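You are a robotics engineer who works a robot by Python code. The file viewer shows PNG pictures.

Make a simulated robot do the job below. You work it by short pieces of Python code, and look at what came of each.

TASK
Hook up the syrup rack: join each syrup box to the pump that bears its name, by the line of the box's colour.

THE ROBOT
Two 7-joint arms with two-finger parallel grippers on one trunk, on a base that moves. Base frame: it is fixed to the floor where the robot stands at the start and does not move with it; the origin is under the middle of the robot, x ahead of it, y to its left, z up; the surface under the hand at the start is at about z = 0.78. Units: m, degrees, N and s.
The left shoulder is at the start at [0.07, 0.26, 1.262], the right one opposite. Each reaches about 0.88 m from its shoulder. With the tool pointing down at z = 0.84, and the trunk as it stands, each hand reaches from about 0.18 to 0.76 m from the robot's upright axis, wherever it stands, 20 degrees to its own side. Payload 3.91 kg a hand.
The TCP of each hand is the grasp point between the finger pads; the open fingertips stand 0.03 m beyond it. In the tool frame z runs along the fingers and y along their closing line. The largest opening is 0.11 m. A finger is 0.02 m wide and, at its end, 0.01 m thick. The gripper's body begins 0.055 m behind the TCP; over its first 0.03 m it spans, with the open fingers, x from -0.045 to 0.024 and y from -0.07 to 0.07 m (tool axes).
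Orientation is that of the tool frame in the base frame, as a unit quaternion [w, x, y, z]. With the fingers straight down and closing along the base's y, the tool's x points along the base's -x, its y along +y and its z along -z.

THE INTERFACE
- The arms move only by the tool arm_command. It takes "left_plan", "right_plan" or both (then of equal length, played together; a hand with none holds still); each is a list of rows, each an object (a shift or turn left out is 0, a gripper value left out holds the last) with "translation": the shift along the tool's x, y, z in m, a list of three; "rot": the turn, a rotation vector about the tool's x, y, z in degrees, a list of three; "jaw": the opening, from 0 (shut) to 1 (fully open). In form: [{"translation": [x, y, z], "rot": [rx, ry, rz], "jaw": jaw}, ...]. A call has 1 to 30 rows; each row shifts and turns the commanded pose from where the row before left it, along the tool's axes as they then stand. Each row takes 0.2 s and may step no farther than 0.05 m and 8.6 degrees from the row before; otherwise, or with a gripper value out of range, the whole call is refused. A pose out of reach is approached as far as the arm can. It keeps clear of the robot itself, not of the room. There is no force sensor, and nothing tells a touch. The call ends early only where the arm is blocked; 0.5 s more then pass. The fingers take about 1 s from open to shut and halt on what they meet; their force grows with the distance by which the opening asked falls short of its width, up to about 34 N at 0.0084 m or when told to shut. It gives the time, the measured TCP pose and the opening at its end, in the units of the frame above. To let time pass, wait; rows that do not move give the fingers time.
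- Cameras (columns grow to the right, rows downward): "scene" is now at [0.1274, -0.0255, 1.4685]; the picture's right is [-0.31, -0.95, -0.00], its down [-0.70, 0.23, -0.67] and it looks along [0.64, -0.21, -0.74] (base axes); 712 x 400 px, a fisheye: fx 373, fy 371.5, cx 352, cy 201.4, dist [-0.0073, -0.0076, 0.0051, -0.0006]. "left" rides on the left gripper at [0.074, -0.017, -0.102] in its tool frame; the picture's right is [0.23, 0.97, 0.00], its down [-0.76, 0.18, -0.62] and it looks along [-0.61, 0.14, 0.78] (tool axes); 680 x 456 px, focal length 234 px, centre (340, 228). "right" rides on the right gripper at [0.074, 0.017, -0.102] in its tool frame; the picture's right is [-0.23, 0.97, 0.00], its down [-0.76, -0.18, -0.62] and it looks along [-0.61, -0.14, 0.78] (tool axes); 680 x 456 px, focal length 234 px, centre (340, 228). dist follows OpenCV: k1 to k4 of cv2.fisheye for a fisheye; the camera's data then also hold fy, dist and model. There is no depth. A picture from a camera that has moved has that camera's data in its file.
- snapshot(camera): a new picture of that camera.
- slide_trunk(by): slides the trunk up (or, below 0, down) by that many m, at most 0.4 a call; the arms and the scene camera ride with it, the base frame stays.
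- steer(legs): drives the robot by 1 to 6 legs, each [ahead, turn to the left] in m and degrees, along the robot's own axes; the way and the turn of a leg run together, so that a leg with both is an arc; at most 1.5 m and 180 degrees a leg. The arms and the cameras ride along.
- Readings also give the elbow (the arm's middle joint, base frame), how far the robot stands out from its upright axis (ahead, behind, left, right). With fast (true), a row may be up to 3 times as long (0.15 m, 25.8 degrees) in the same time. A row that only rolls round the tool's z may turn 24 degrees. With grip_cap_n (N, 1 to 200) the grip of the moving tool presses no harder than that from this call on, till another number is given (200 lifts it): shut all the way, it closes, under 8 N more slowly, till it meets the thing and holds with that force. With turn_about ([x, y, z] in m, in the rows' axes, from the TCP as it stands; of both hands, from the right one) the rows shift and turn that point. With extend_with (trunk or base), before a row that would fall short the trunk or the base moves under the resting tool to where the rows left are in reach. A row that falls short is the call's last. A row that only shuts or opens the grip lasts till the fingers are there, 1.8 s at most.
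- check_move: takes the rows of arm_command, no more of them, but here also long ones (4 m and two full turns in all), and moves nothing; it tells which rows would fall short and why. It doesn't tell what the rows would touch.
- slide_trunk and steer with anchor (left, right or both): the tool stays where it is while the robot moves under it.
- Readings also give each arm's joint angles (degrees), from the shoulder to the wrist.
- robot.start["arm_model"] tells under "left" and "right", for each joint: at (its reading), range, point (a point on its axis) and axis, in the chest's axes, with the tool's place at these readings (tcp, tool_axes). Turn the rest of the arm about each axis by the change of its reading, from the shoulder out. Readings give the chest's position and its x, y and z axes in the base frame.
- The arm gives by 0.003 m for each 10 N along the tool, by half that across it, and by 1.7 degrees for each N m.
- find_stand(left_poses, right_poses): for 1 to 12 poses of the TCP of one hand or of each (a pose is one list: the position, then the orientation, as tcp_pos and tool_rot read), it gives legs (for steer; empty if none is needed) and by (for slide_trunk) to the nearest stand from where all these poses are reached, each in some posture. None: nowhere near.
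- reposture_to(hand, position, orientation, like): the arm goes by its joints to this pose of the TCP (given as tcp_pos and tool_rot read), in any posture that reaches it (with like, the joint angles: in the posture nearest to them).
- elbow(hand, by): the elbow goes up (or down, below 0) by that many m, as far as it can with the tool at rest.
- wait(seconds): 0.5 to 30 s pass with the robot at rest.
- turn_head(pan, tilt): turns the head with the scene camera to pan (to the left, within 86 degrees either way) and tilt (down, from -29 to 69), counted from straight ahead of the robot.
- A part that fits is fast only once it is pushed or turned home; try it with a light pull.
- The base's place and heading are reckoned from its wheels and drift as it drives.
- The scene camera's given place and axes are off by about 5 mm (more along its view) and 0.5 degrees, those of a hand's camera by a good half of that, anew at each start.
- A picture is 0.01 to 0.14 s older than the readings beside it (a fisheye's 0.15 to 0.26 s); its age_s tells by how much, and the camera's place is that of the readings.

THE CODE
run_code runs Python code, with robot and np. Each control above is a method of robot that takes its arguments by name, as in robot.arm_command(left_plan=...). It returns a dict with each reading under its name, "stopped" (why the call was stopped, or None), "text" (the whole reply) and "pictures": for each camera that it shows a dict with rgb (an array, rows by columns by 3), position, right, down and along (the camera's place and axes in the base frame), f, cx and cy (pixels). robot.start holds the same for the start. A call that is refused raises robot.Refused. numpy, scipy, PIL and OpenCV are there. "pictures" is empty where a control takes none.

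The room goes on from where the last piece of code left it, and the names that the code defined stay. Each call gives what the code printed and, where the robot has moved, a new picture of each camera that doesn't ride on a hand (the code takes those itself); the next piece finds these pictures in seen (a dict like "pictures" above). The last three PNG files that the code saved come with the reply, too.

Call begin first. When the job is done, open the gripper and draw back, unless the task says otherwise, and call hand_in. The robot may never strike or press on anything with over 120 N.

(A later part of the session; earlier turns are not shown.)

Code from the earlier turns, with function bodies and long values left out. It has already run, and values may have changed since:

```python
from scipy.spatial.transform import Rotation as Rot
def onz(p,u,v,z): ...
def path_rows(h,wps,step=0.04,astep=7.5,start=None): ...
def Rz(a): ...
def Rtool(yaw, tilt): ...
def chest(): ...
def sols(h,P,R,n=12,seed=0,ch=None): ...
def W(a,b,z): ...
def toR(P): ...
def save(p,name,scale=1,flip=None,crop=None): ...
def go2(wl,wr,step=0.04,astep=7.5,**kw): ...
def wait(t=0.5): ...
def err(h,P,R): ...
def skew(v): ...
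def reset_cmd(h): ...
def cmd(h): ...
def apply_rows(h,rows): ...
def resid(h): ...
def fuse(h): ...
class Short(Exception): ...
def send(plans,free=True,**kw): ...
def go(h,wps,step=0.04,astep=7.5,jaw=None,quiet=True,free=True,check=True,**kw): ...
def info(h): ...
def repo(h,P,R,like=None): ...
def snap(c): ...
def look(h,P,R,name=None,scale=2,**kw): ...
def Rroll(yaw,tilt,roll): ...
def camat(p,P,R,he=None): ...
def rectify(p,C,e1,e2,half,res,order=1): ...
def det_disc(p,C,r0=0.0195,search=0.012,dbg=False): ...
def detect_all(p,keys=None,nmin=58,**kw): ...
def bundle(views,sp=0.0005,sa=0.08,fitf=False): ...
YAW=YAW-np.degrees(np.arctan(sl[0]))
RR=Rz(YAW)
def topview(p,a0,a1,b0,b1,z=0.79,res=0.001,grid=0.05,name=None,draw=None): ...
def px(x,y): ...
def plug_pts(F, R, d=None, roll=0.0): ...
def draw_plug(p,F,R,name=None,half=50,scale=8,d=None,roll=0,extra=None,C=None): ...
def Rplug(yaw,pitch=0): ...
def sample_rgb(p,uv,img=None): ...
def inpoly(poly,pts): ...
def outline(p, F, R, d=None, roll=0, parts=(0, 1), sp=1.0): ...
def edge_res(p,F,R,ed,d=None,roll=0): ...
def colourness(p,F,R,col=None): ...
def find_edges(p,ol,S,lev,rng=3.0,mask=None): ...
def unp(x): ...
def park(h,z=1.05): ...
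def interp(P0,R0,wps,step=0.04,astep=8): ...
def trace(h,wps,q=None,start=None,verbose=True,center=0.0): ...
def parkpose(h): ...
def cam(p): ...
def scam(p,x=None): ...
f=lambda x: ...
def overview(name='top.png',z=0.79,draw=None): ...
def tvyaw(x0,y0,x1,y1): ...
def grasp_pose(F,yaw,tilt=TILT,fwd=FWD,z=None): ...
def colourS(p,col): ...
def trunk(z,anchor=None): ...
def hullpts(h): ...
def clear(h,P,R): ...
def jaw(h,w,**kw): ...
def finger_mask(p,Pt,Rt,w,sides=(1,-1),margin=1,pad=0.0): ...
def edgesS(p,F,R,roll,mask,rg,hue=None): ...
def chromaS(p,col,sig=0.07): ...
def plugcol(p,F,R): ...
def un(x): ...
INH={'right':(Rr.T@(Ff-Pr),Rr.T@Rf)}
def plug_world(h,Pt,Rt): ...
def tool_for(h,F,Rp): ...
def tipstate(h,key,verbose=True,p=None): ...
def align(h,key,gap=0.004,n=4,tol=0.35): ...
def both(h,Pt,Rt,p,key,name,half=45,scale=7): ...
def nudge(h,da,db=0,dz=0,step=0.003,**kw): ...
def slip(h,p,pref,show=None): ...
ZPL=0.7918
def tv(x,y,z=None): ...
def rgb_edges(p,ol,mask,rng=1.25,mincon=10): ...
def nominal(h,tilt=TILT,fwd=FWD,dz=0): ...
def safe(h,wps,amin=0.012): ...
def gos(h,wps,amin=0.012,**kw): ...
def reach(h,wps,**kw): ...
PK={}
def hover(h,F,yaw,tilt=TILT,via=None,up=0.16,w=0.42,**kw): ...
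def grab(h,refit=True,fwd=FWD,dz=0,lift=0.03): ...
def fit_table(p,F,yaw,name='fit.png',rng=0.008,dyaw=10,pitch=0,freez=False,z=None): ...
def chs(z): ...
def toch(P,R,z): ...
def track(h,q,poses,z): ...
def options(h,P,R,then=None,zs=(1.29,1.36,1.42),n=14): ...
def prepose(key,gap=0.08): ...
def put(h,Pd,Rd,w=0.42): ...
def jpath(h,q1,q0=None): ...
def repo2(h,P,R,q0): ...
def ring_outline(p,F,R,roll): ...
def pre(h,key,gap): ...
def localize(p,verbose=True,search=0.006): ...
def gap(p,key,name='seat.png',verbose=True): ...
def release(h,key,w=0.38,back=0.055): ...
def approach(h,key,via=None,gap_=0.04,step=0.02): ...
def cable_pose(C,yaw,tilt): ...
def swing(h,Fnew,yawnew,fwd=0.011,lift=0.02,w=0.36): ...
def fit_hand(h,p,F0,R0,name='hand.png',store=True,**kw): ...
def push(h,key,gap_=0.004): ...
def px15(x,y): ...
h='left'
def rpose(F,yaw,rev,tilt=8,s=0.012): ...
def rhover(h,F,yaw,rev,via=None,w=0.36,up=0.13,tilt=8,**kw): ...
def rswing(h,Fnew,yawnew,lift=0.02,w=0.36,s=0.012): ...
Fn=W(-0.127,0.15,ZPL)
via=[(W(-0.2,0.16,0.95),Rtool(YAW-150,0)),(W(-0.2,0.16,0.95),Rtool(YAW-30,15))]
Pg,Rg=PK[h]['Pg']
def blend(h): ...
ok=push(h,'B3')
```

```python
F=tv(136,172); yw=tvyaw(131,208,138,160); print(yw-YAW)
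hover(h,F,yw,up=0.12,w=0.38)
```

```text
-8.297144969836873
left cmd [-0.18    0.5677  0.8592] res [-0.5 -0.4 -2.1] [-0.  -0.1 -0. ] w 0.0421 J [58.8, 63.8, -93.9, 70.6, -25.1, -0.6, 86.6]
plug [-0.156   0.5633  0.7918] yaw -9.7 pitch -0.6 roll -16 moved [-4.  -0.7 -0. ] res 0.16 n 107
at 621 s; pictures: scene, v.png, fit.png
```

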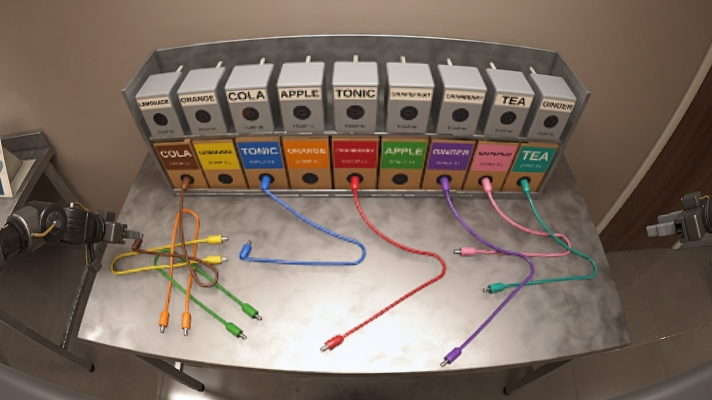

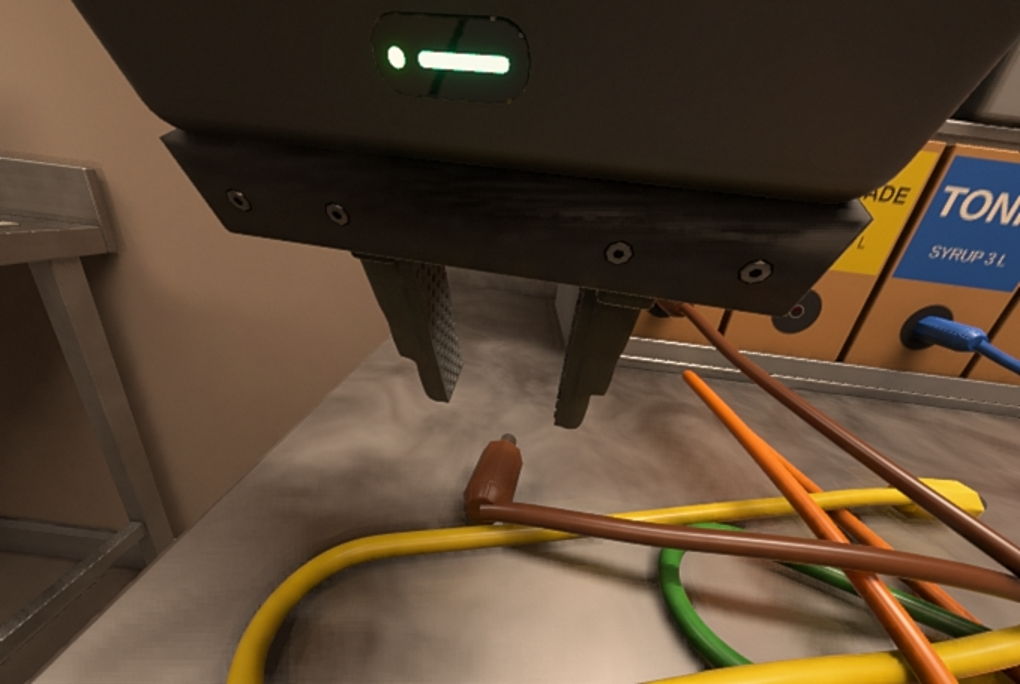

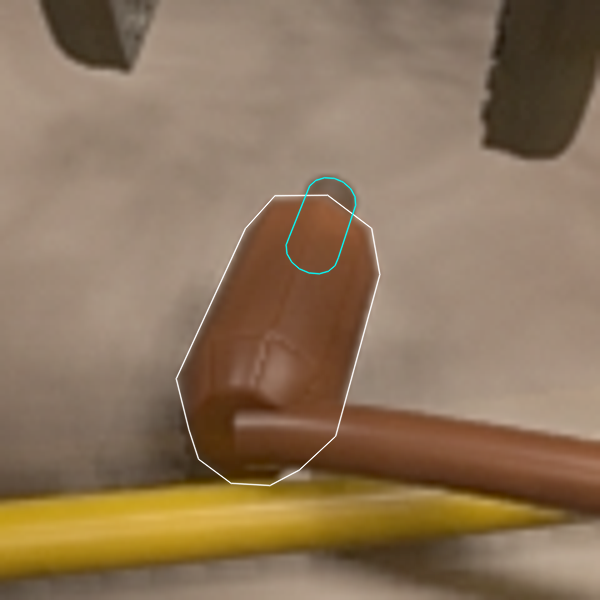

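```python
p=grab(h,refit=False,fwd=0.023,lift=0.04)
wps=[(W(-0.20,0.58,1.0),Rtool(YAW-10,35)),(W(-0.22,0.62,1.22),Rtool(YAW-20,60))]
print(reach(h,wps))
gos(h,wps[:1],step=0.012); wait(); save(snap('scene'),'a.png',3,crop=(0,100,330,400))
gos(h,wps[1:],step=0.012); wait(); save(snap('scene'),'b.png',3,crop=(0,100,330,400)); info(h)
```

```text
left cmd [-0.1788  0.567   0.8149] res [-0.8 -0.5 -0. ] [ 0.2 -0.  -0.3] w 0.0421 J [54.2, 59.0, -94.1, 62.3, -20.8, 2.9, 83.7]
width 0.0194
inhand init [-1.5 -4.5] final [ 0.2 -0.1 -1.1 -0.9 -4.1 -6. ] tip [ 0.2 -0.3 -2.1] n 74 30 res 0.78
every row is in reach
left cmd [-0.22    0.6198  1.2202] res [ 0.9 -0.1  0.6] [ 0.  -0.1  0.2] w 0.0194 J [77.6, 94.4, -71.9, 92.9, -37.3, 19.5, 79.7]
at 634 s; pictures: scene, hand.png, a.png, b.png
```

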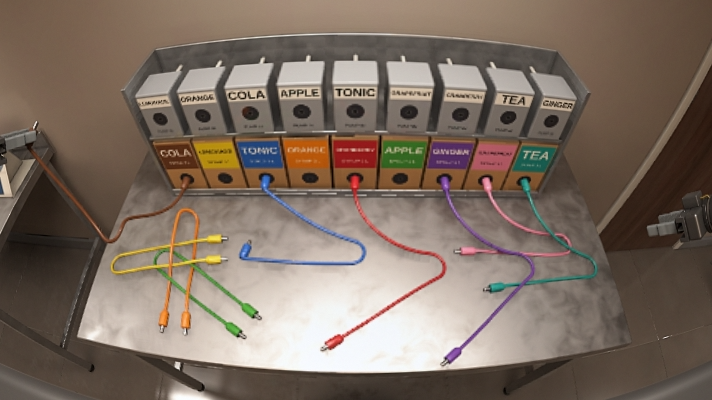

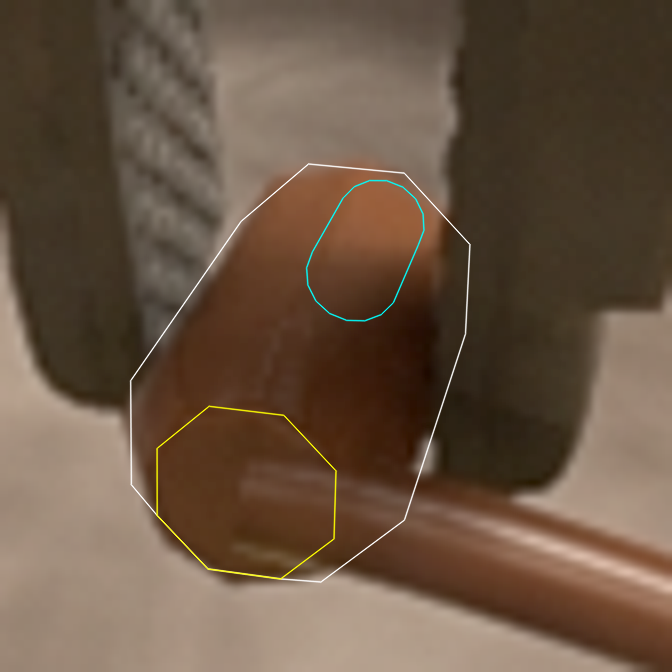

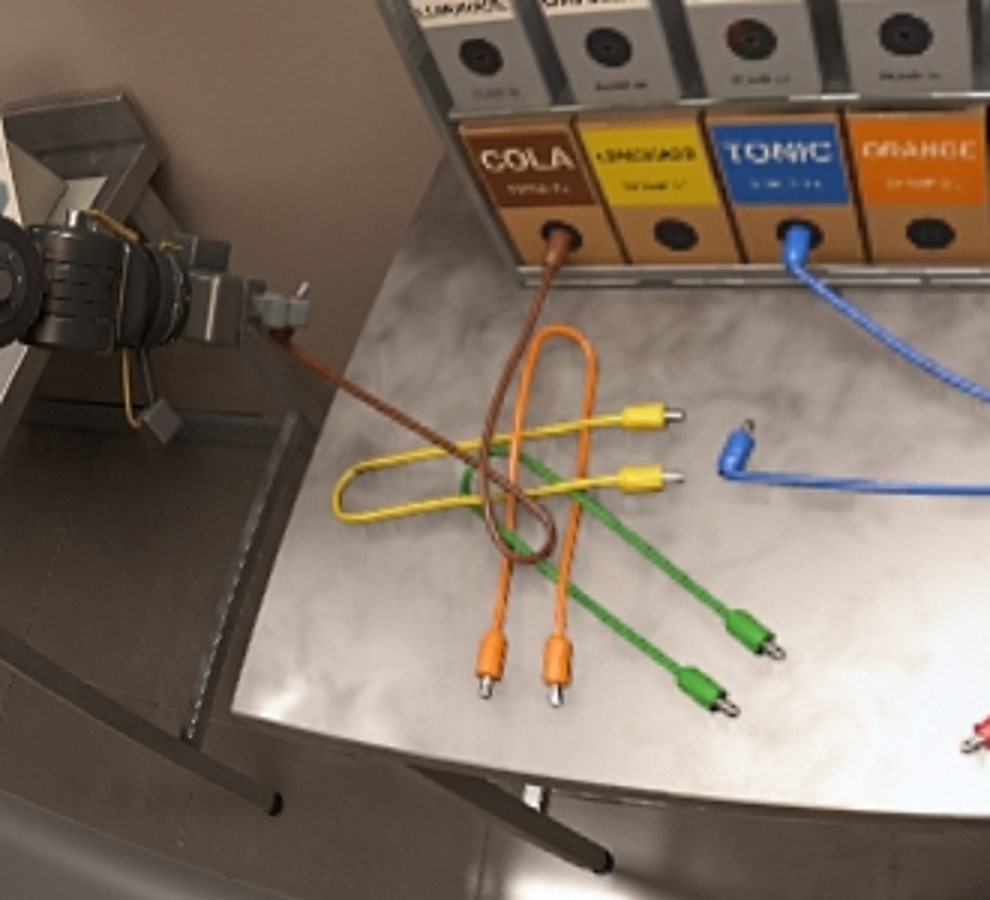

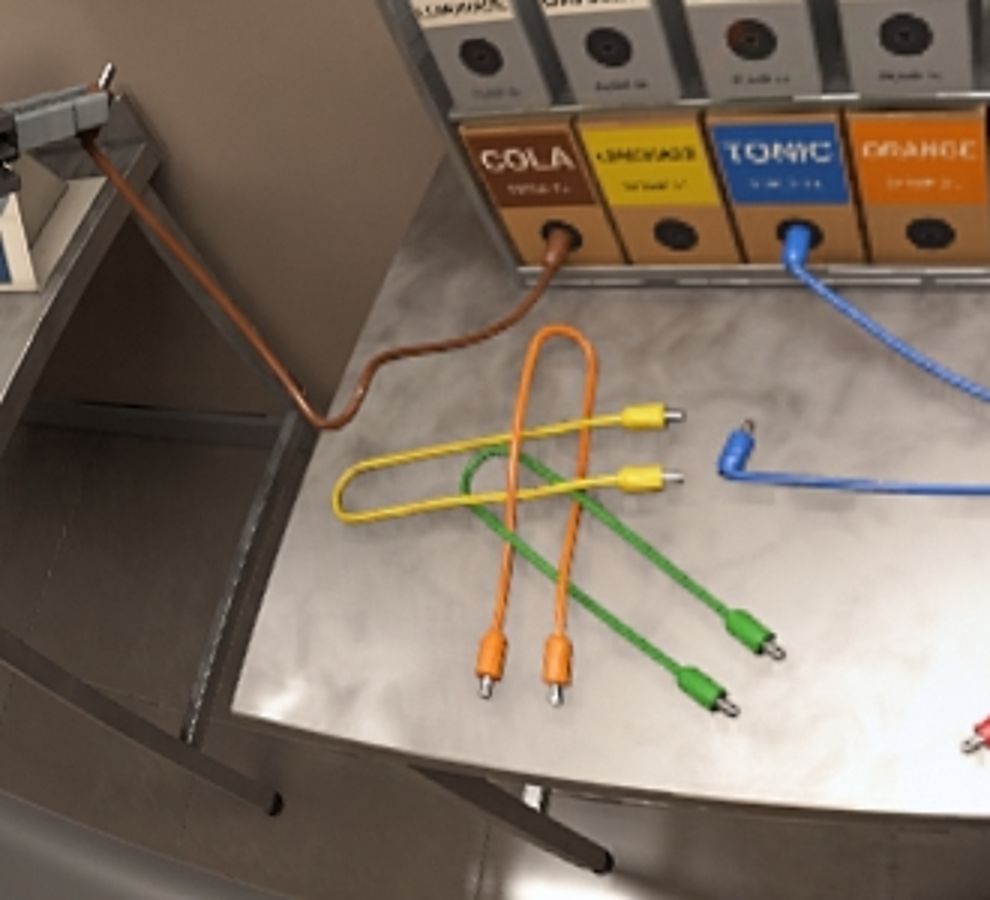

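```python
Pd,Rd=grasp_pose(W(-0.36,0.535,ZPL),YAW-130,30,0.023)
wps=[(W(-0.28,0.66,1.08),Rtool(YAW-70,40)),(W(-0.33,0.62,0.93),Rtool(YAW-120,30))]
print(reach(h,wps+[(Pd+[0,0,0.03],Rd),(Pd,Rd)]))
gos(h,wps,step=0.012,astep=6); wait(); save(snap('scene'),'a.png',3,crop=(0,100,330,400)); info(h)
```

```text
left hand would fall short: row 2, 3, 4 (row 2: joint 1 at its end (1 is at the shoulder); short by 0.116 m and 36.0 degrees; another posture of the arm reaches the last pose; with extend_with the robot looks for a place from which the rows are in reach)
left hand would fall short: row 19, 20, 21, 22, 23, 24, 25, 26, 27, 28 (row 19: joint 1 at its end (1 is at the shoulder); short by 0.008 m and 2.0 degrees; another posture of the arm reaches the last pose; with extend_with the robot looks for a place from which the rows are in reach)
Traceback (most recent call last):
  File "code98", line 4, in <module>
    gos(h,wps,step=0.012,astep=6); wait(); save(snap('scene'),'a.png',3,crop=(0,100,330,400)); info(h)
    ~~~^^^^^^^^^^^^^^^^^^^^^^^^^^
  File "code39", line 5, in gos
    def gos(h,wps,amin=0.012,**kw): safe(h,wps,amin); return go(h,wps,**kw)
                                                             ~~^^^^^^^^^^^^
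  File "code12", line 40, in go
    if 'would fall short' in t: print(t); raise Short()
                                          ^^^^^^^^^^^^^
Short
at 635 s; pictures: scene
```

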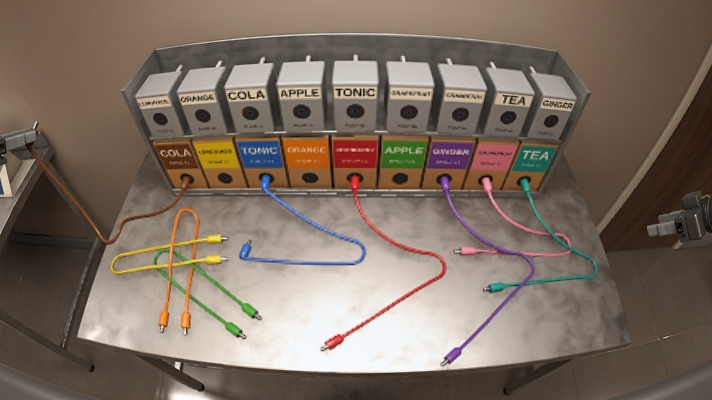

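```python
sc=scam(snap('scene'))
print('side table edge',[np.round(toR(onz(sc,u,v,0.78)),2) for u,v in((52,150),(0,250))])
for yy in (-110,-90,-70):
    Pd,Rd=grasp_pose(W(-0.36,0.535,ZPL),YAW+yy,30,0.023)
    wps=[(W(-0.24,0.63,1.05),Rtool(YAW-25,35)),(W(-0.29,0.60,0.93),Rtool(YAW-45,30))]
    t=robot.check_move(left_plan=path_rows(h,wps+[(Pd+[0,0,0.04],Rd),(Pd,Rd)],0.03,8,start=cmd(h)))['text']; print(yy,t[:120])
    if 'every' in t: break
gos(h,wps,step=0.012,astep=6); wait(); save(snap('scene'),'a.png',3,crop=(0,100,330,400)); info(h)
```

```text
side table edge [array([0.23, 1.19, 0.78]), array([-0.24,  1.18,  0.78])]
-110 every row is in reach
left cmd [-0.2902  0.5997  0.9301] res [-0.6 -0.9  0.6] [-0.1  0.  -0.1] w 0.0194 J [55.7, 79.9, -82.5, 77.6, -42.2, 22.0, 45.5]
at 641 s; pictures: scene, a.png
```

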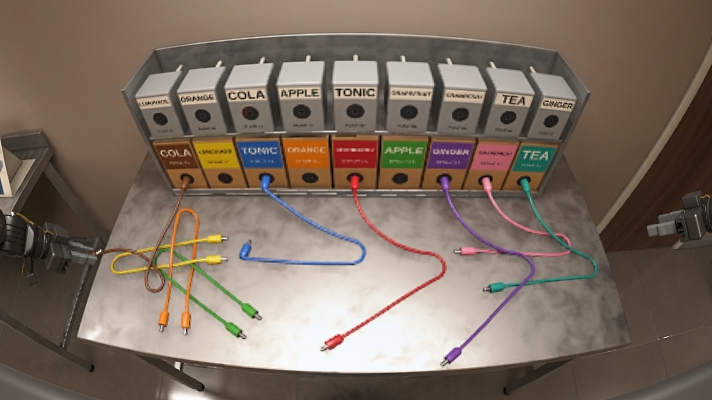

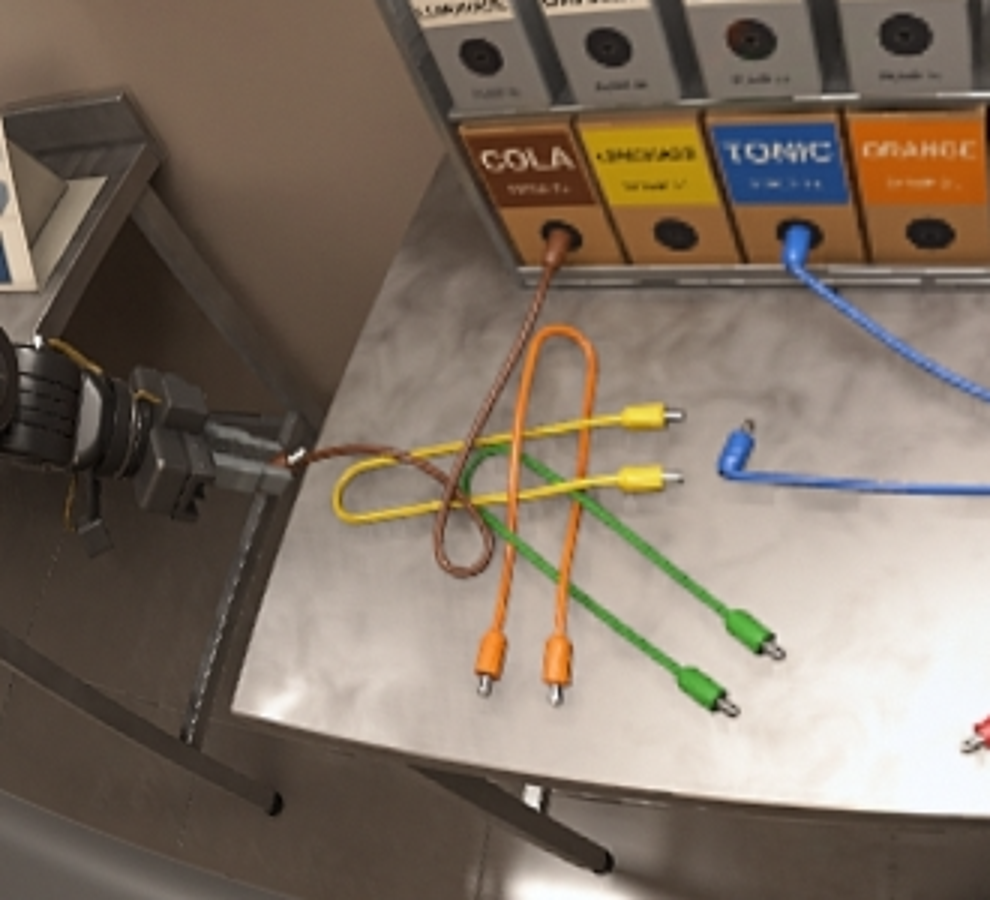

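```python
Pd,Rd=grasp_pose(W(-0.075,0.60,ZPL),YAW+5,30,0.023)
wps=[(W(-0.14,0.61,0.90),Rtool(YAW,30))]
print(reach(h,wps+[(Pd+[0,0,0.03],Rd),(Pd,Rd)]))
gos(h,wps,step=0.012,astep=6); p=put(h,Pd,Rd,0.38)
gos(h,[(Pd+[0,0,0.15]-0.03*RR[:,0],Rd),parkpose(h)]); overview();
```

```text
every row is in reach
at 652 s; pictures: scene, v.png, top.png
```

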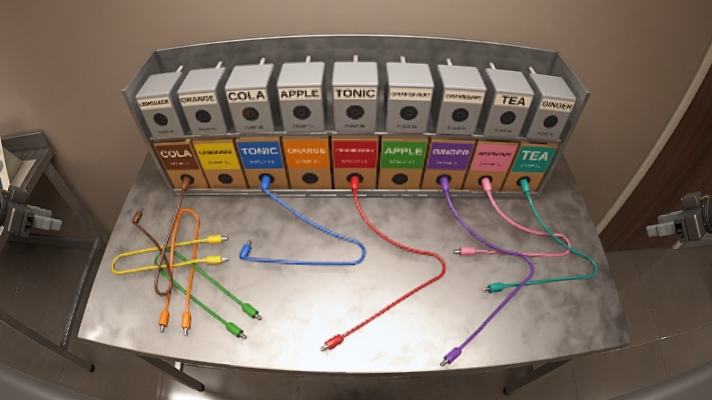

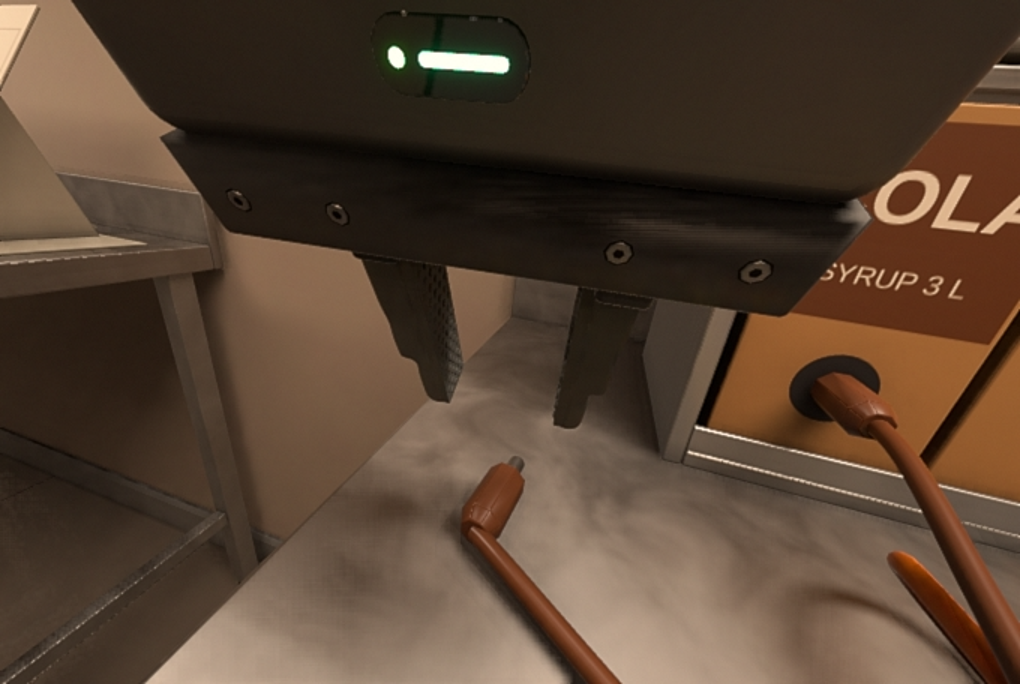

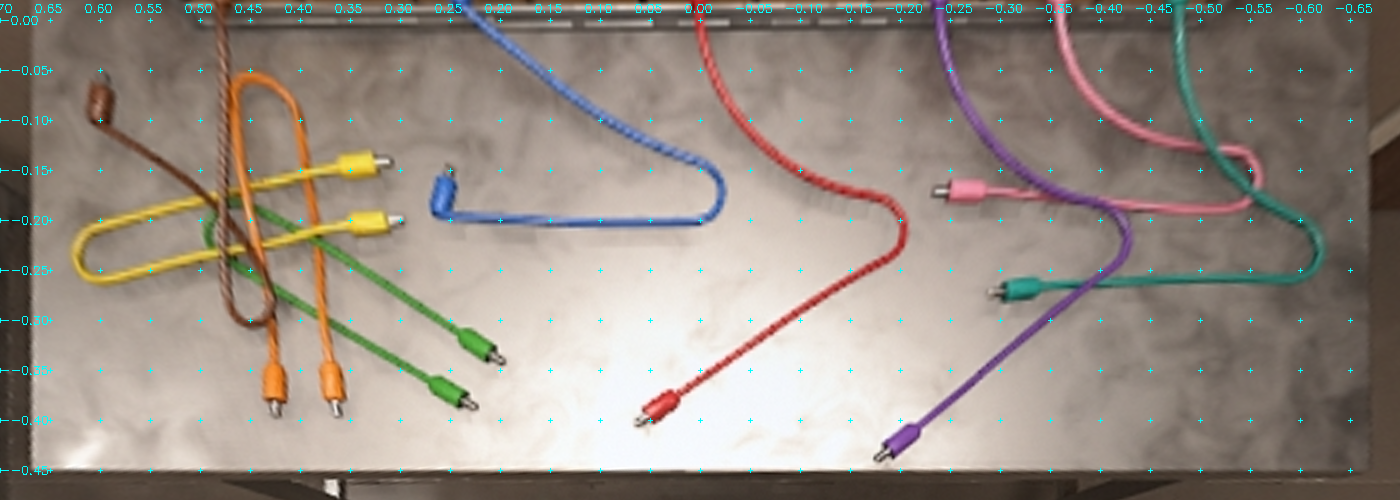

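```python
C=tv(299,117,0.79); yw=YAW+8; Pc,Rc=cable_pose(C,yw,25)
via=[(Pc+[0,0,0.15]-0.03*RR[:,0],Rc),(Pc+[0,0,0.06],Rc)]
print(reach(h,via+[(Pc,Rc),(W(-0.13,0.37,0.95),Rtool(yw-10,40)),(W(-0.2,0.36,1.18),Rtool(YAW-20,60))]))
gos(h,via,jaw=0.22); wait(); info(h)
p=snap(h); save(p,'v.png',1.5,True)
topview(cam(p),-0.2,-0.02,0.31,0.5,res=0.00025,grid=0.02,name='a.png',z=0.79,draw=[(C-0.02*Rz(yw)[:,0],C+0.02*Rz(yw)[:,0])]);
```

```text
every row is in reach
left cmd [-0.1071  0.3998  0.875 ] res [2.2 2.7 1.4] [-0.2  0.   0.1] w 0.0245 J [61.3, 44.6, -80.8, 73.4, -49.1, -27.3, 113.2]
at 655 s; pictures: scene, v.png, a.png
```

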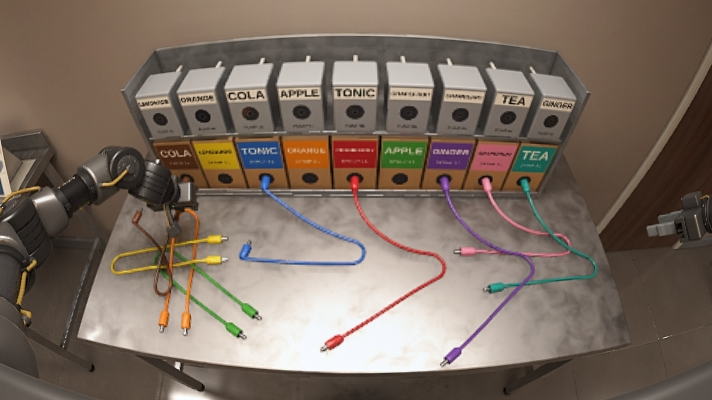

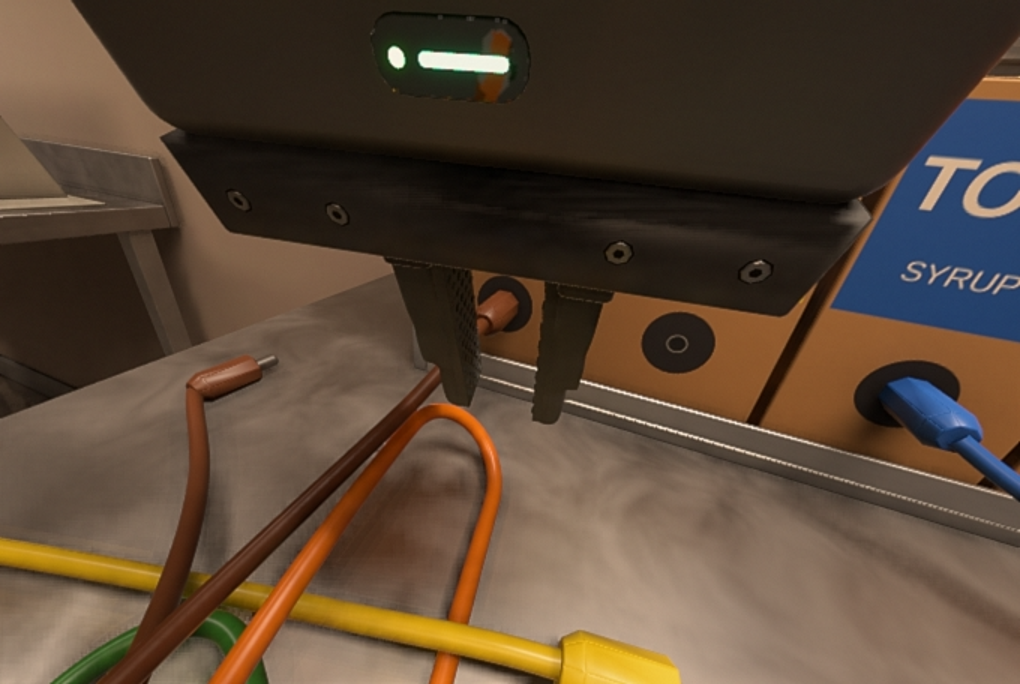

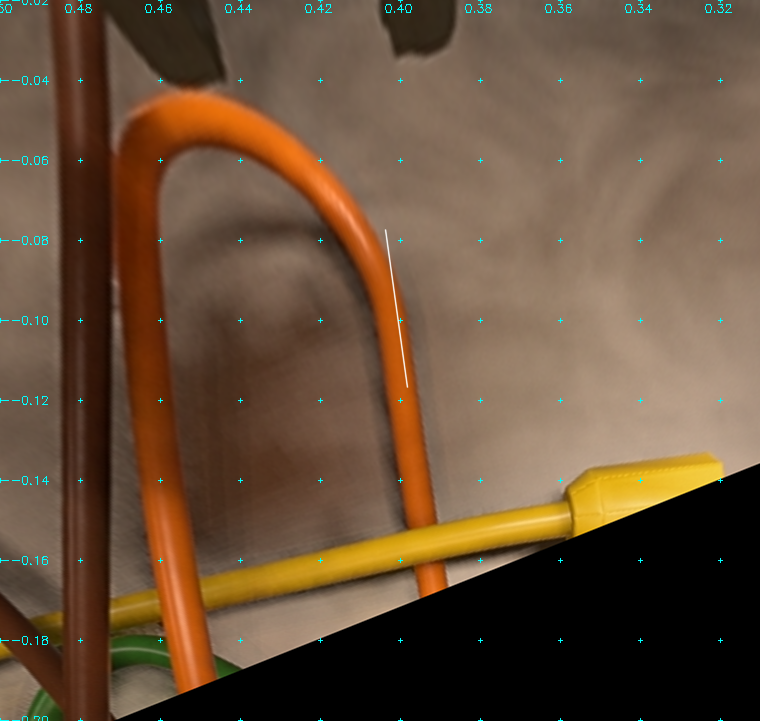

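```python
C=W(-0.108,0.398,0.787); yw=YAW+7; Pc,Rc=cable_pose(C,yw,25)
gos(h,[(Pc+[0,0,0.03],Rc),(Pc,Rc)],step=0.008); wait(); print(jaw(h,0))
gos(h,[(W(-0.115,0.37,0.84),Rc),(W(-0.12,0.36,0.97),Rtool(yw-10,40))],step=0.01); wait(); save(snap('scene'),'a.png',3,crop=(0,100,330,400)); save(snap(h),'v.png',1.5,True); info(h)
```

```text
0.0063
left cmd [-0.12    0.3599  0.9699] res [ 0.1 -0.5 -0.5] [0.1 0.1 0.1] w 0.0063 J [64.0, 54.9, -81.2, 99.6, -40.6, -36.8, 109.9]
at 663 s; pictures: scene, a.png, v.png
```

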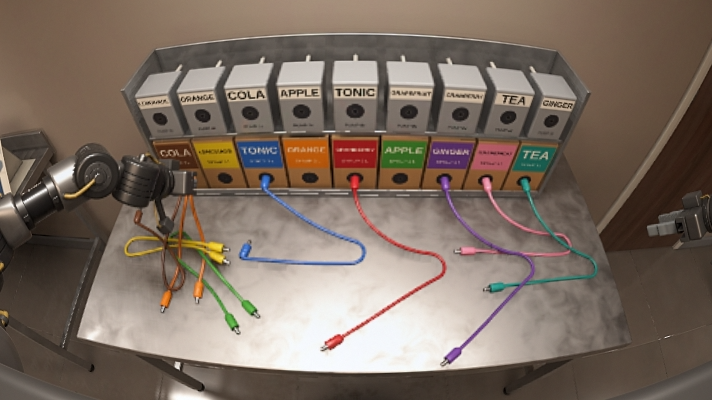

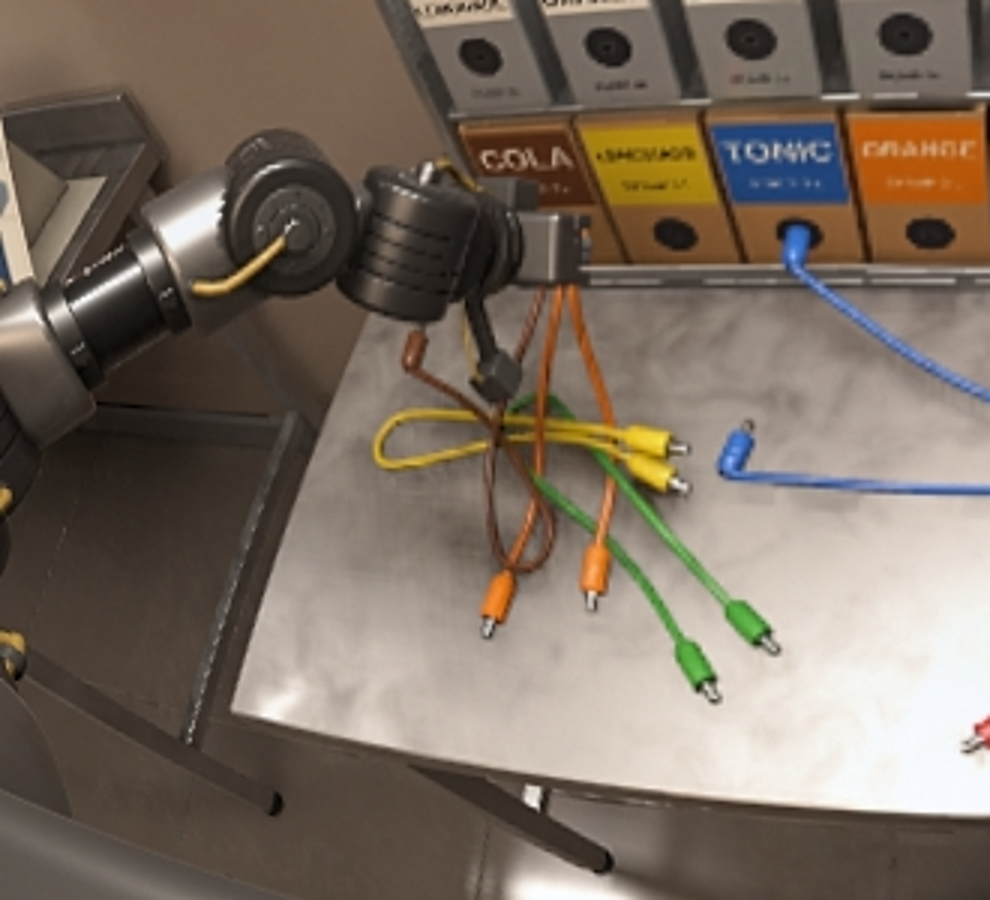

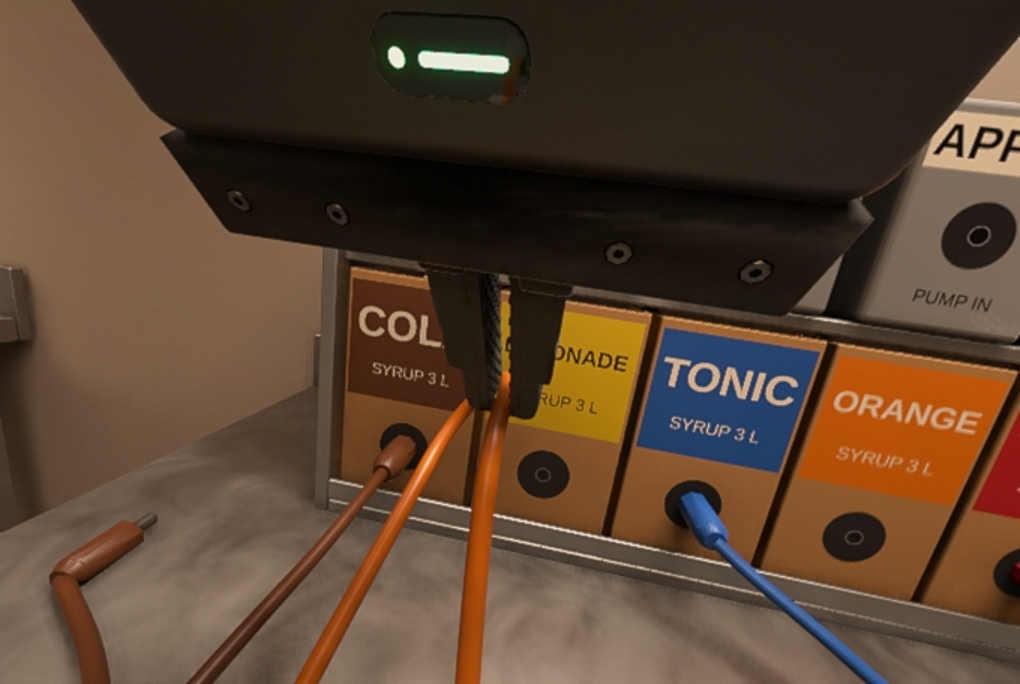

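```python
gos(h,[(W(-0.13,0.36,1.07),Rtool(YAW-10,55))],step=0.008); wait(); save(snap('scene'),'a.png',3,crop=(0,100,330,400))
gos(h,[(W(-0.16,0.36,1.17),Rtool(YAW-20,65))],step=0.008); wait(1); save(snap('scene'),'b.png',3,crop=(0,100,330,400)); info(h)
```

```text
left cmd [-0.1601  0.3602  1.1699] res [-0.7  0.  -0.9] [-0.2  0.2 -0.3] w 0.0063 J [66.3, 75.5, -70.5, 122.1, -24.7, -25.1, 94.7]
at 671 s; pictures: scene, a.png, b.png
```

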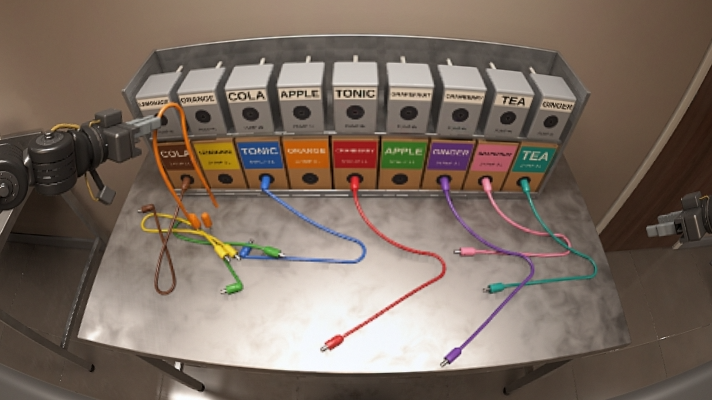

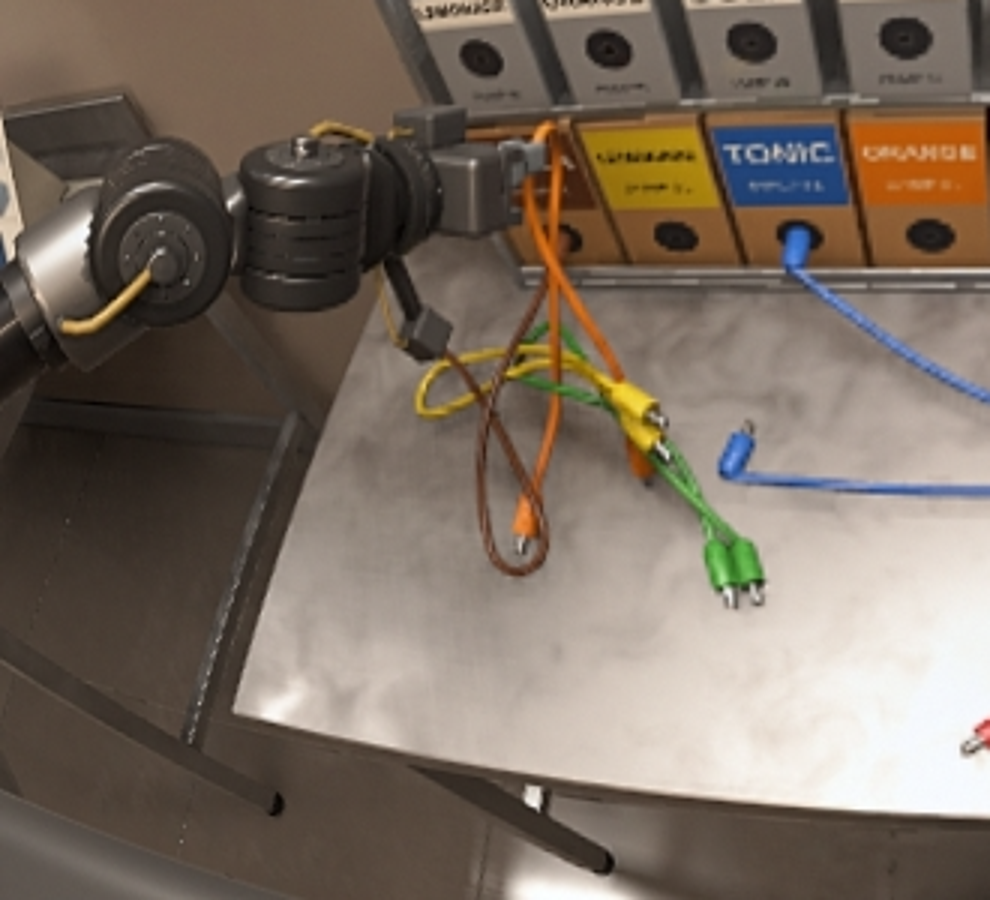

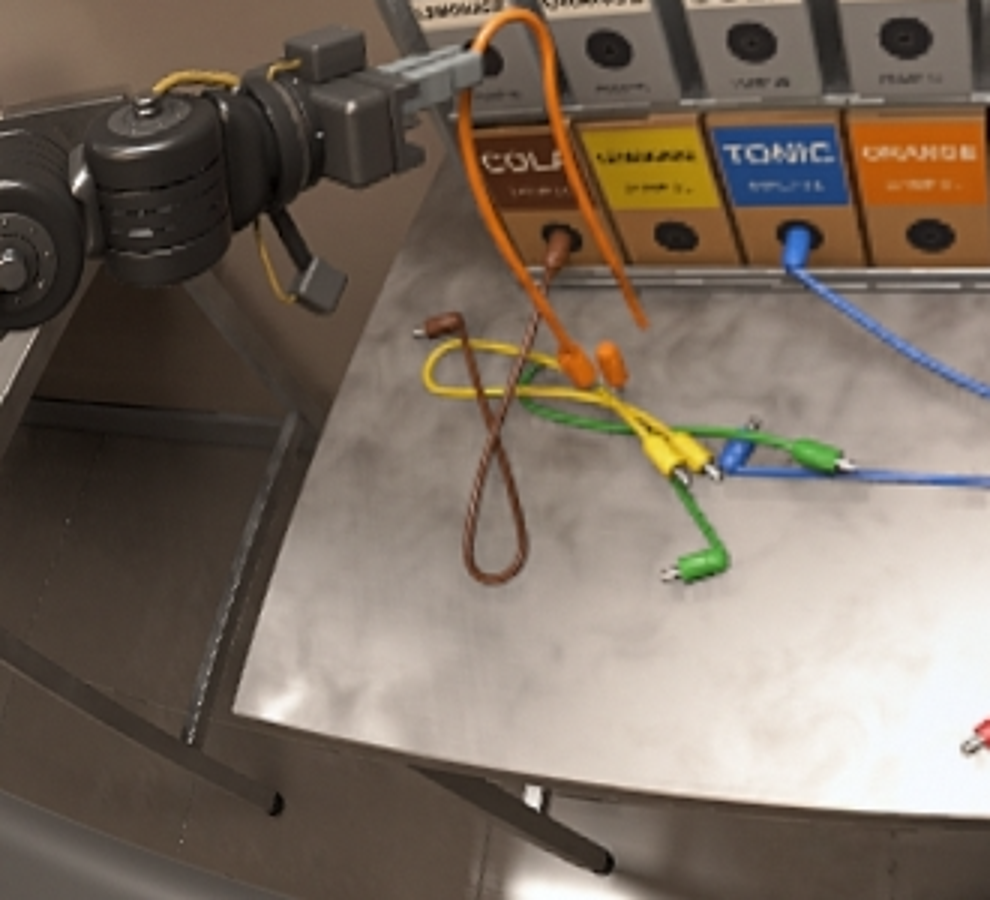

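```python
Pe,Re=cable_pose(W(-0.365,0.375,0.79),YAW-255,20); Pe=Pe+[0,0,0.02]
wps=[(W(-0.26,0.25,1.19),Rtool(YAW-80,40)),(W(-0.30,0.19,1.17),Rtool(YAW-160,20)),(W(-0.31,0.19,1.14),Rtool(YAW-255,15))]
w2=[(W(-0.33,0.27,1.04),Rtool(YAW-255,15)),(W(-0.35,0.34,0.92),Rtool(YAW-255,18))]
print(reach(h,wps+w2+[(Pe,Re)]))
```

```text
every row is in reach
at 674 s; pictures: scene
```

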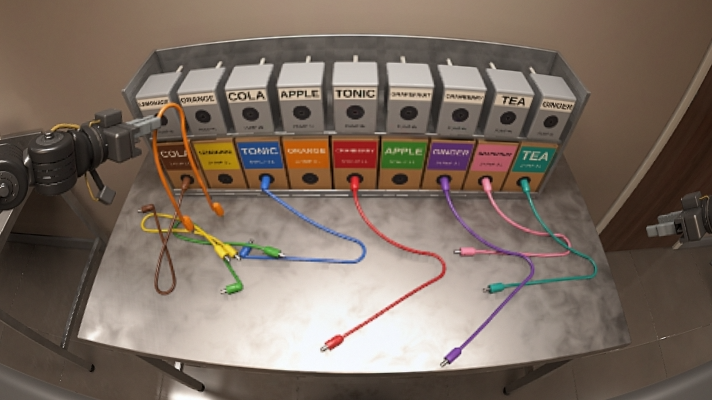

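```python
gos(h,wps,step=0.012,astep=4); wait(2); save(snap('scene'),'a.png',3,crop=(100,100,430,400))
gos(h,w2,step=0.01); wait(); save(snap('scene'),'b.png',3,crop=(100,100,430,400)); info(h)
```

```text
left cmd [-0.35    0.3402  0.9199] res [-0.1  1.5 -0.1] [-0.1  0.2  0.2] w 0.0063 J [94.0, 32.3, -134.3, 118.4, -68.4, -13.4, -82.0]
at 701 s; pictures: scene, a.png, b.png
```

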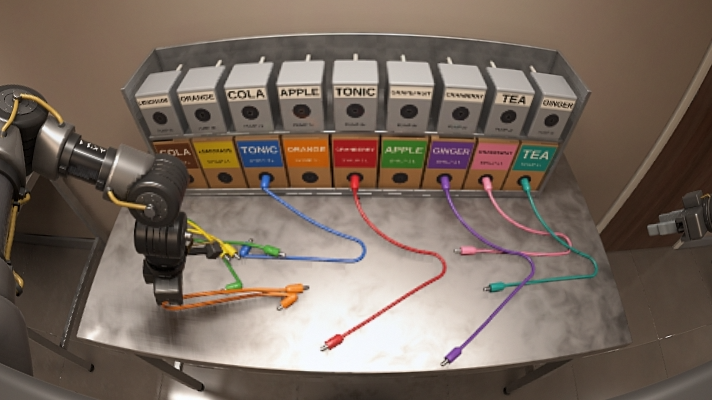

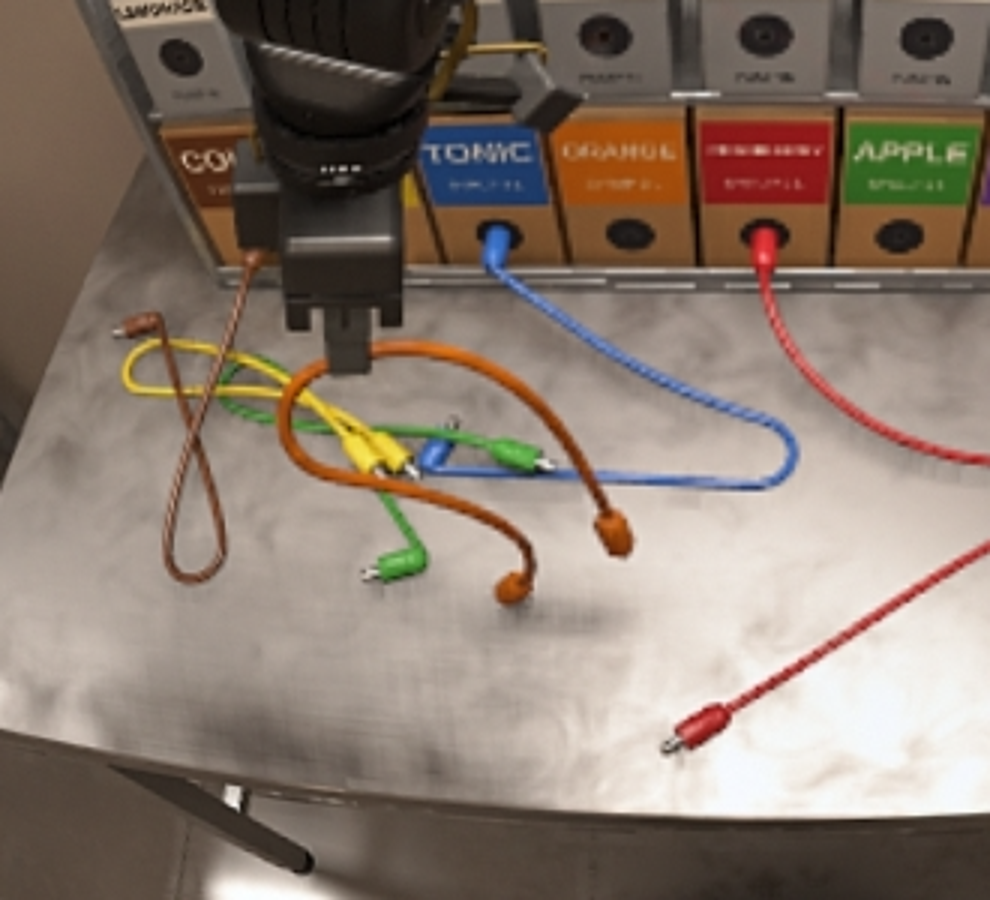

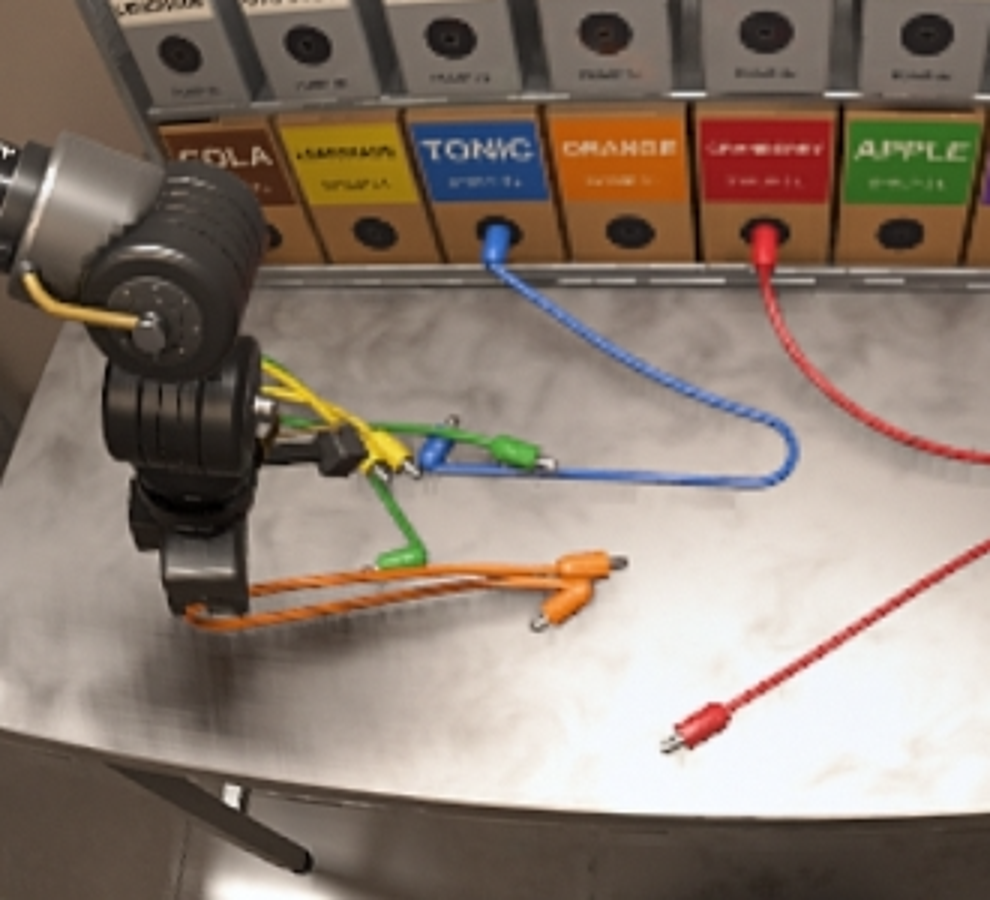

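```python
Pe=W(-0.345,0.37,0.85)
gos(h,[(Pe,Re)],step=0.01); wait(); jaw(h,0.4); wait()
gos(h,[(Pe+[0,0,0.14],Re),(W(-0.3,0.42,1.05),Rtool(YAW-150,15)),(W(-0.3,0.5,1.06),Rtool(YAW-60,25)),parkpose(h)]); overview();
```

```text
at 714 s; pictures: scene, top.png
```

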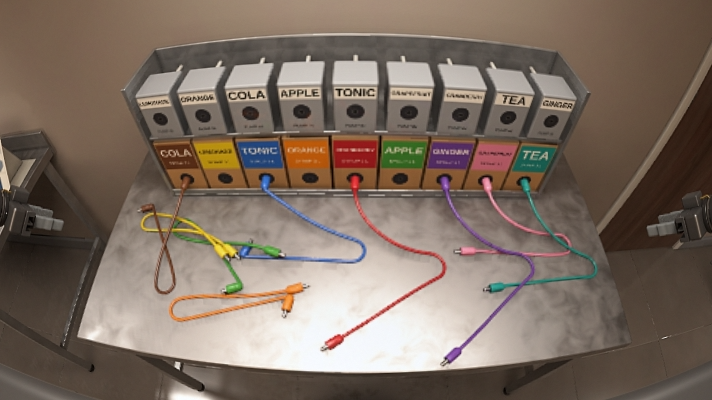

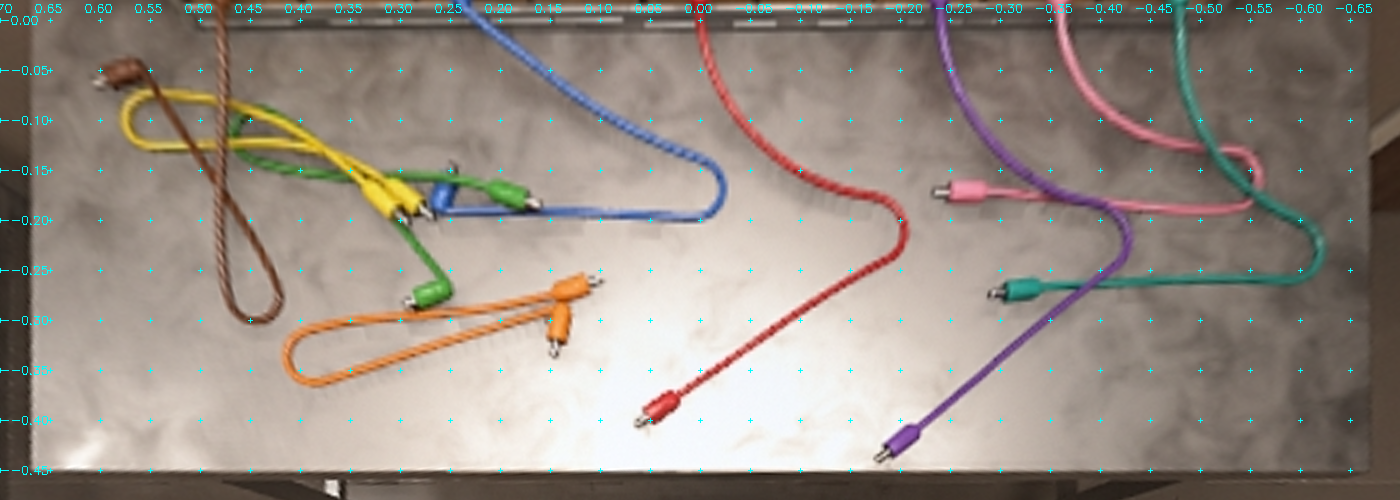

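```python
gos(h,[(W(-0.24,0.34,1.0),Rtool(YAW-20,10)),(W(-0.22,0.33,0.93),Rtool(YAW-10,5))],jaw=1.0); wait(); info(h)
pm=snap(h); topview(cam(pm),-0.32,-0.02,0.12,0.62,res=0.0004,grid=0.05,name='a.png'); save(pm,'v.png',2,True)
```

```text
left cmd [-0.2203  0.3295  0.9299] res [-1.1 -1.4 -0.4] [-0.1  0.2  0. ] w 0.1095 J [86.4, 43.2, -112.9, 97.7, -61.6, -9.2, 132.6]
at 717 s; pictures: scene, a.png, v.png
```

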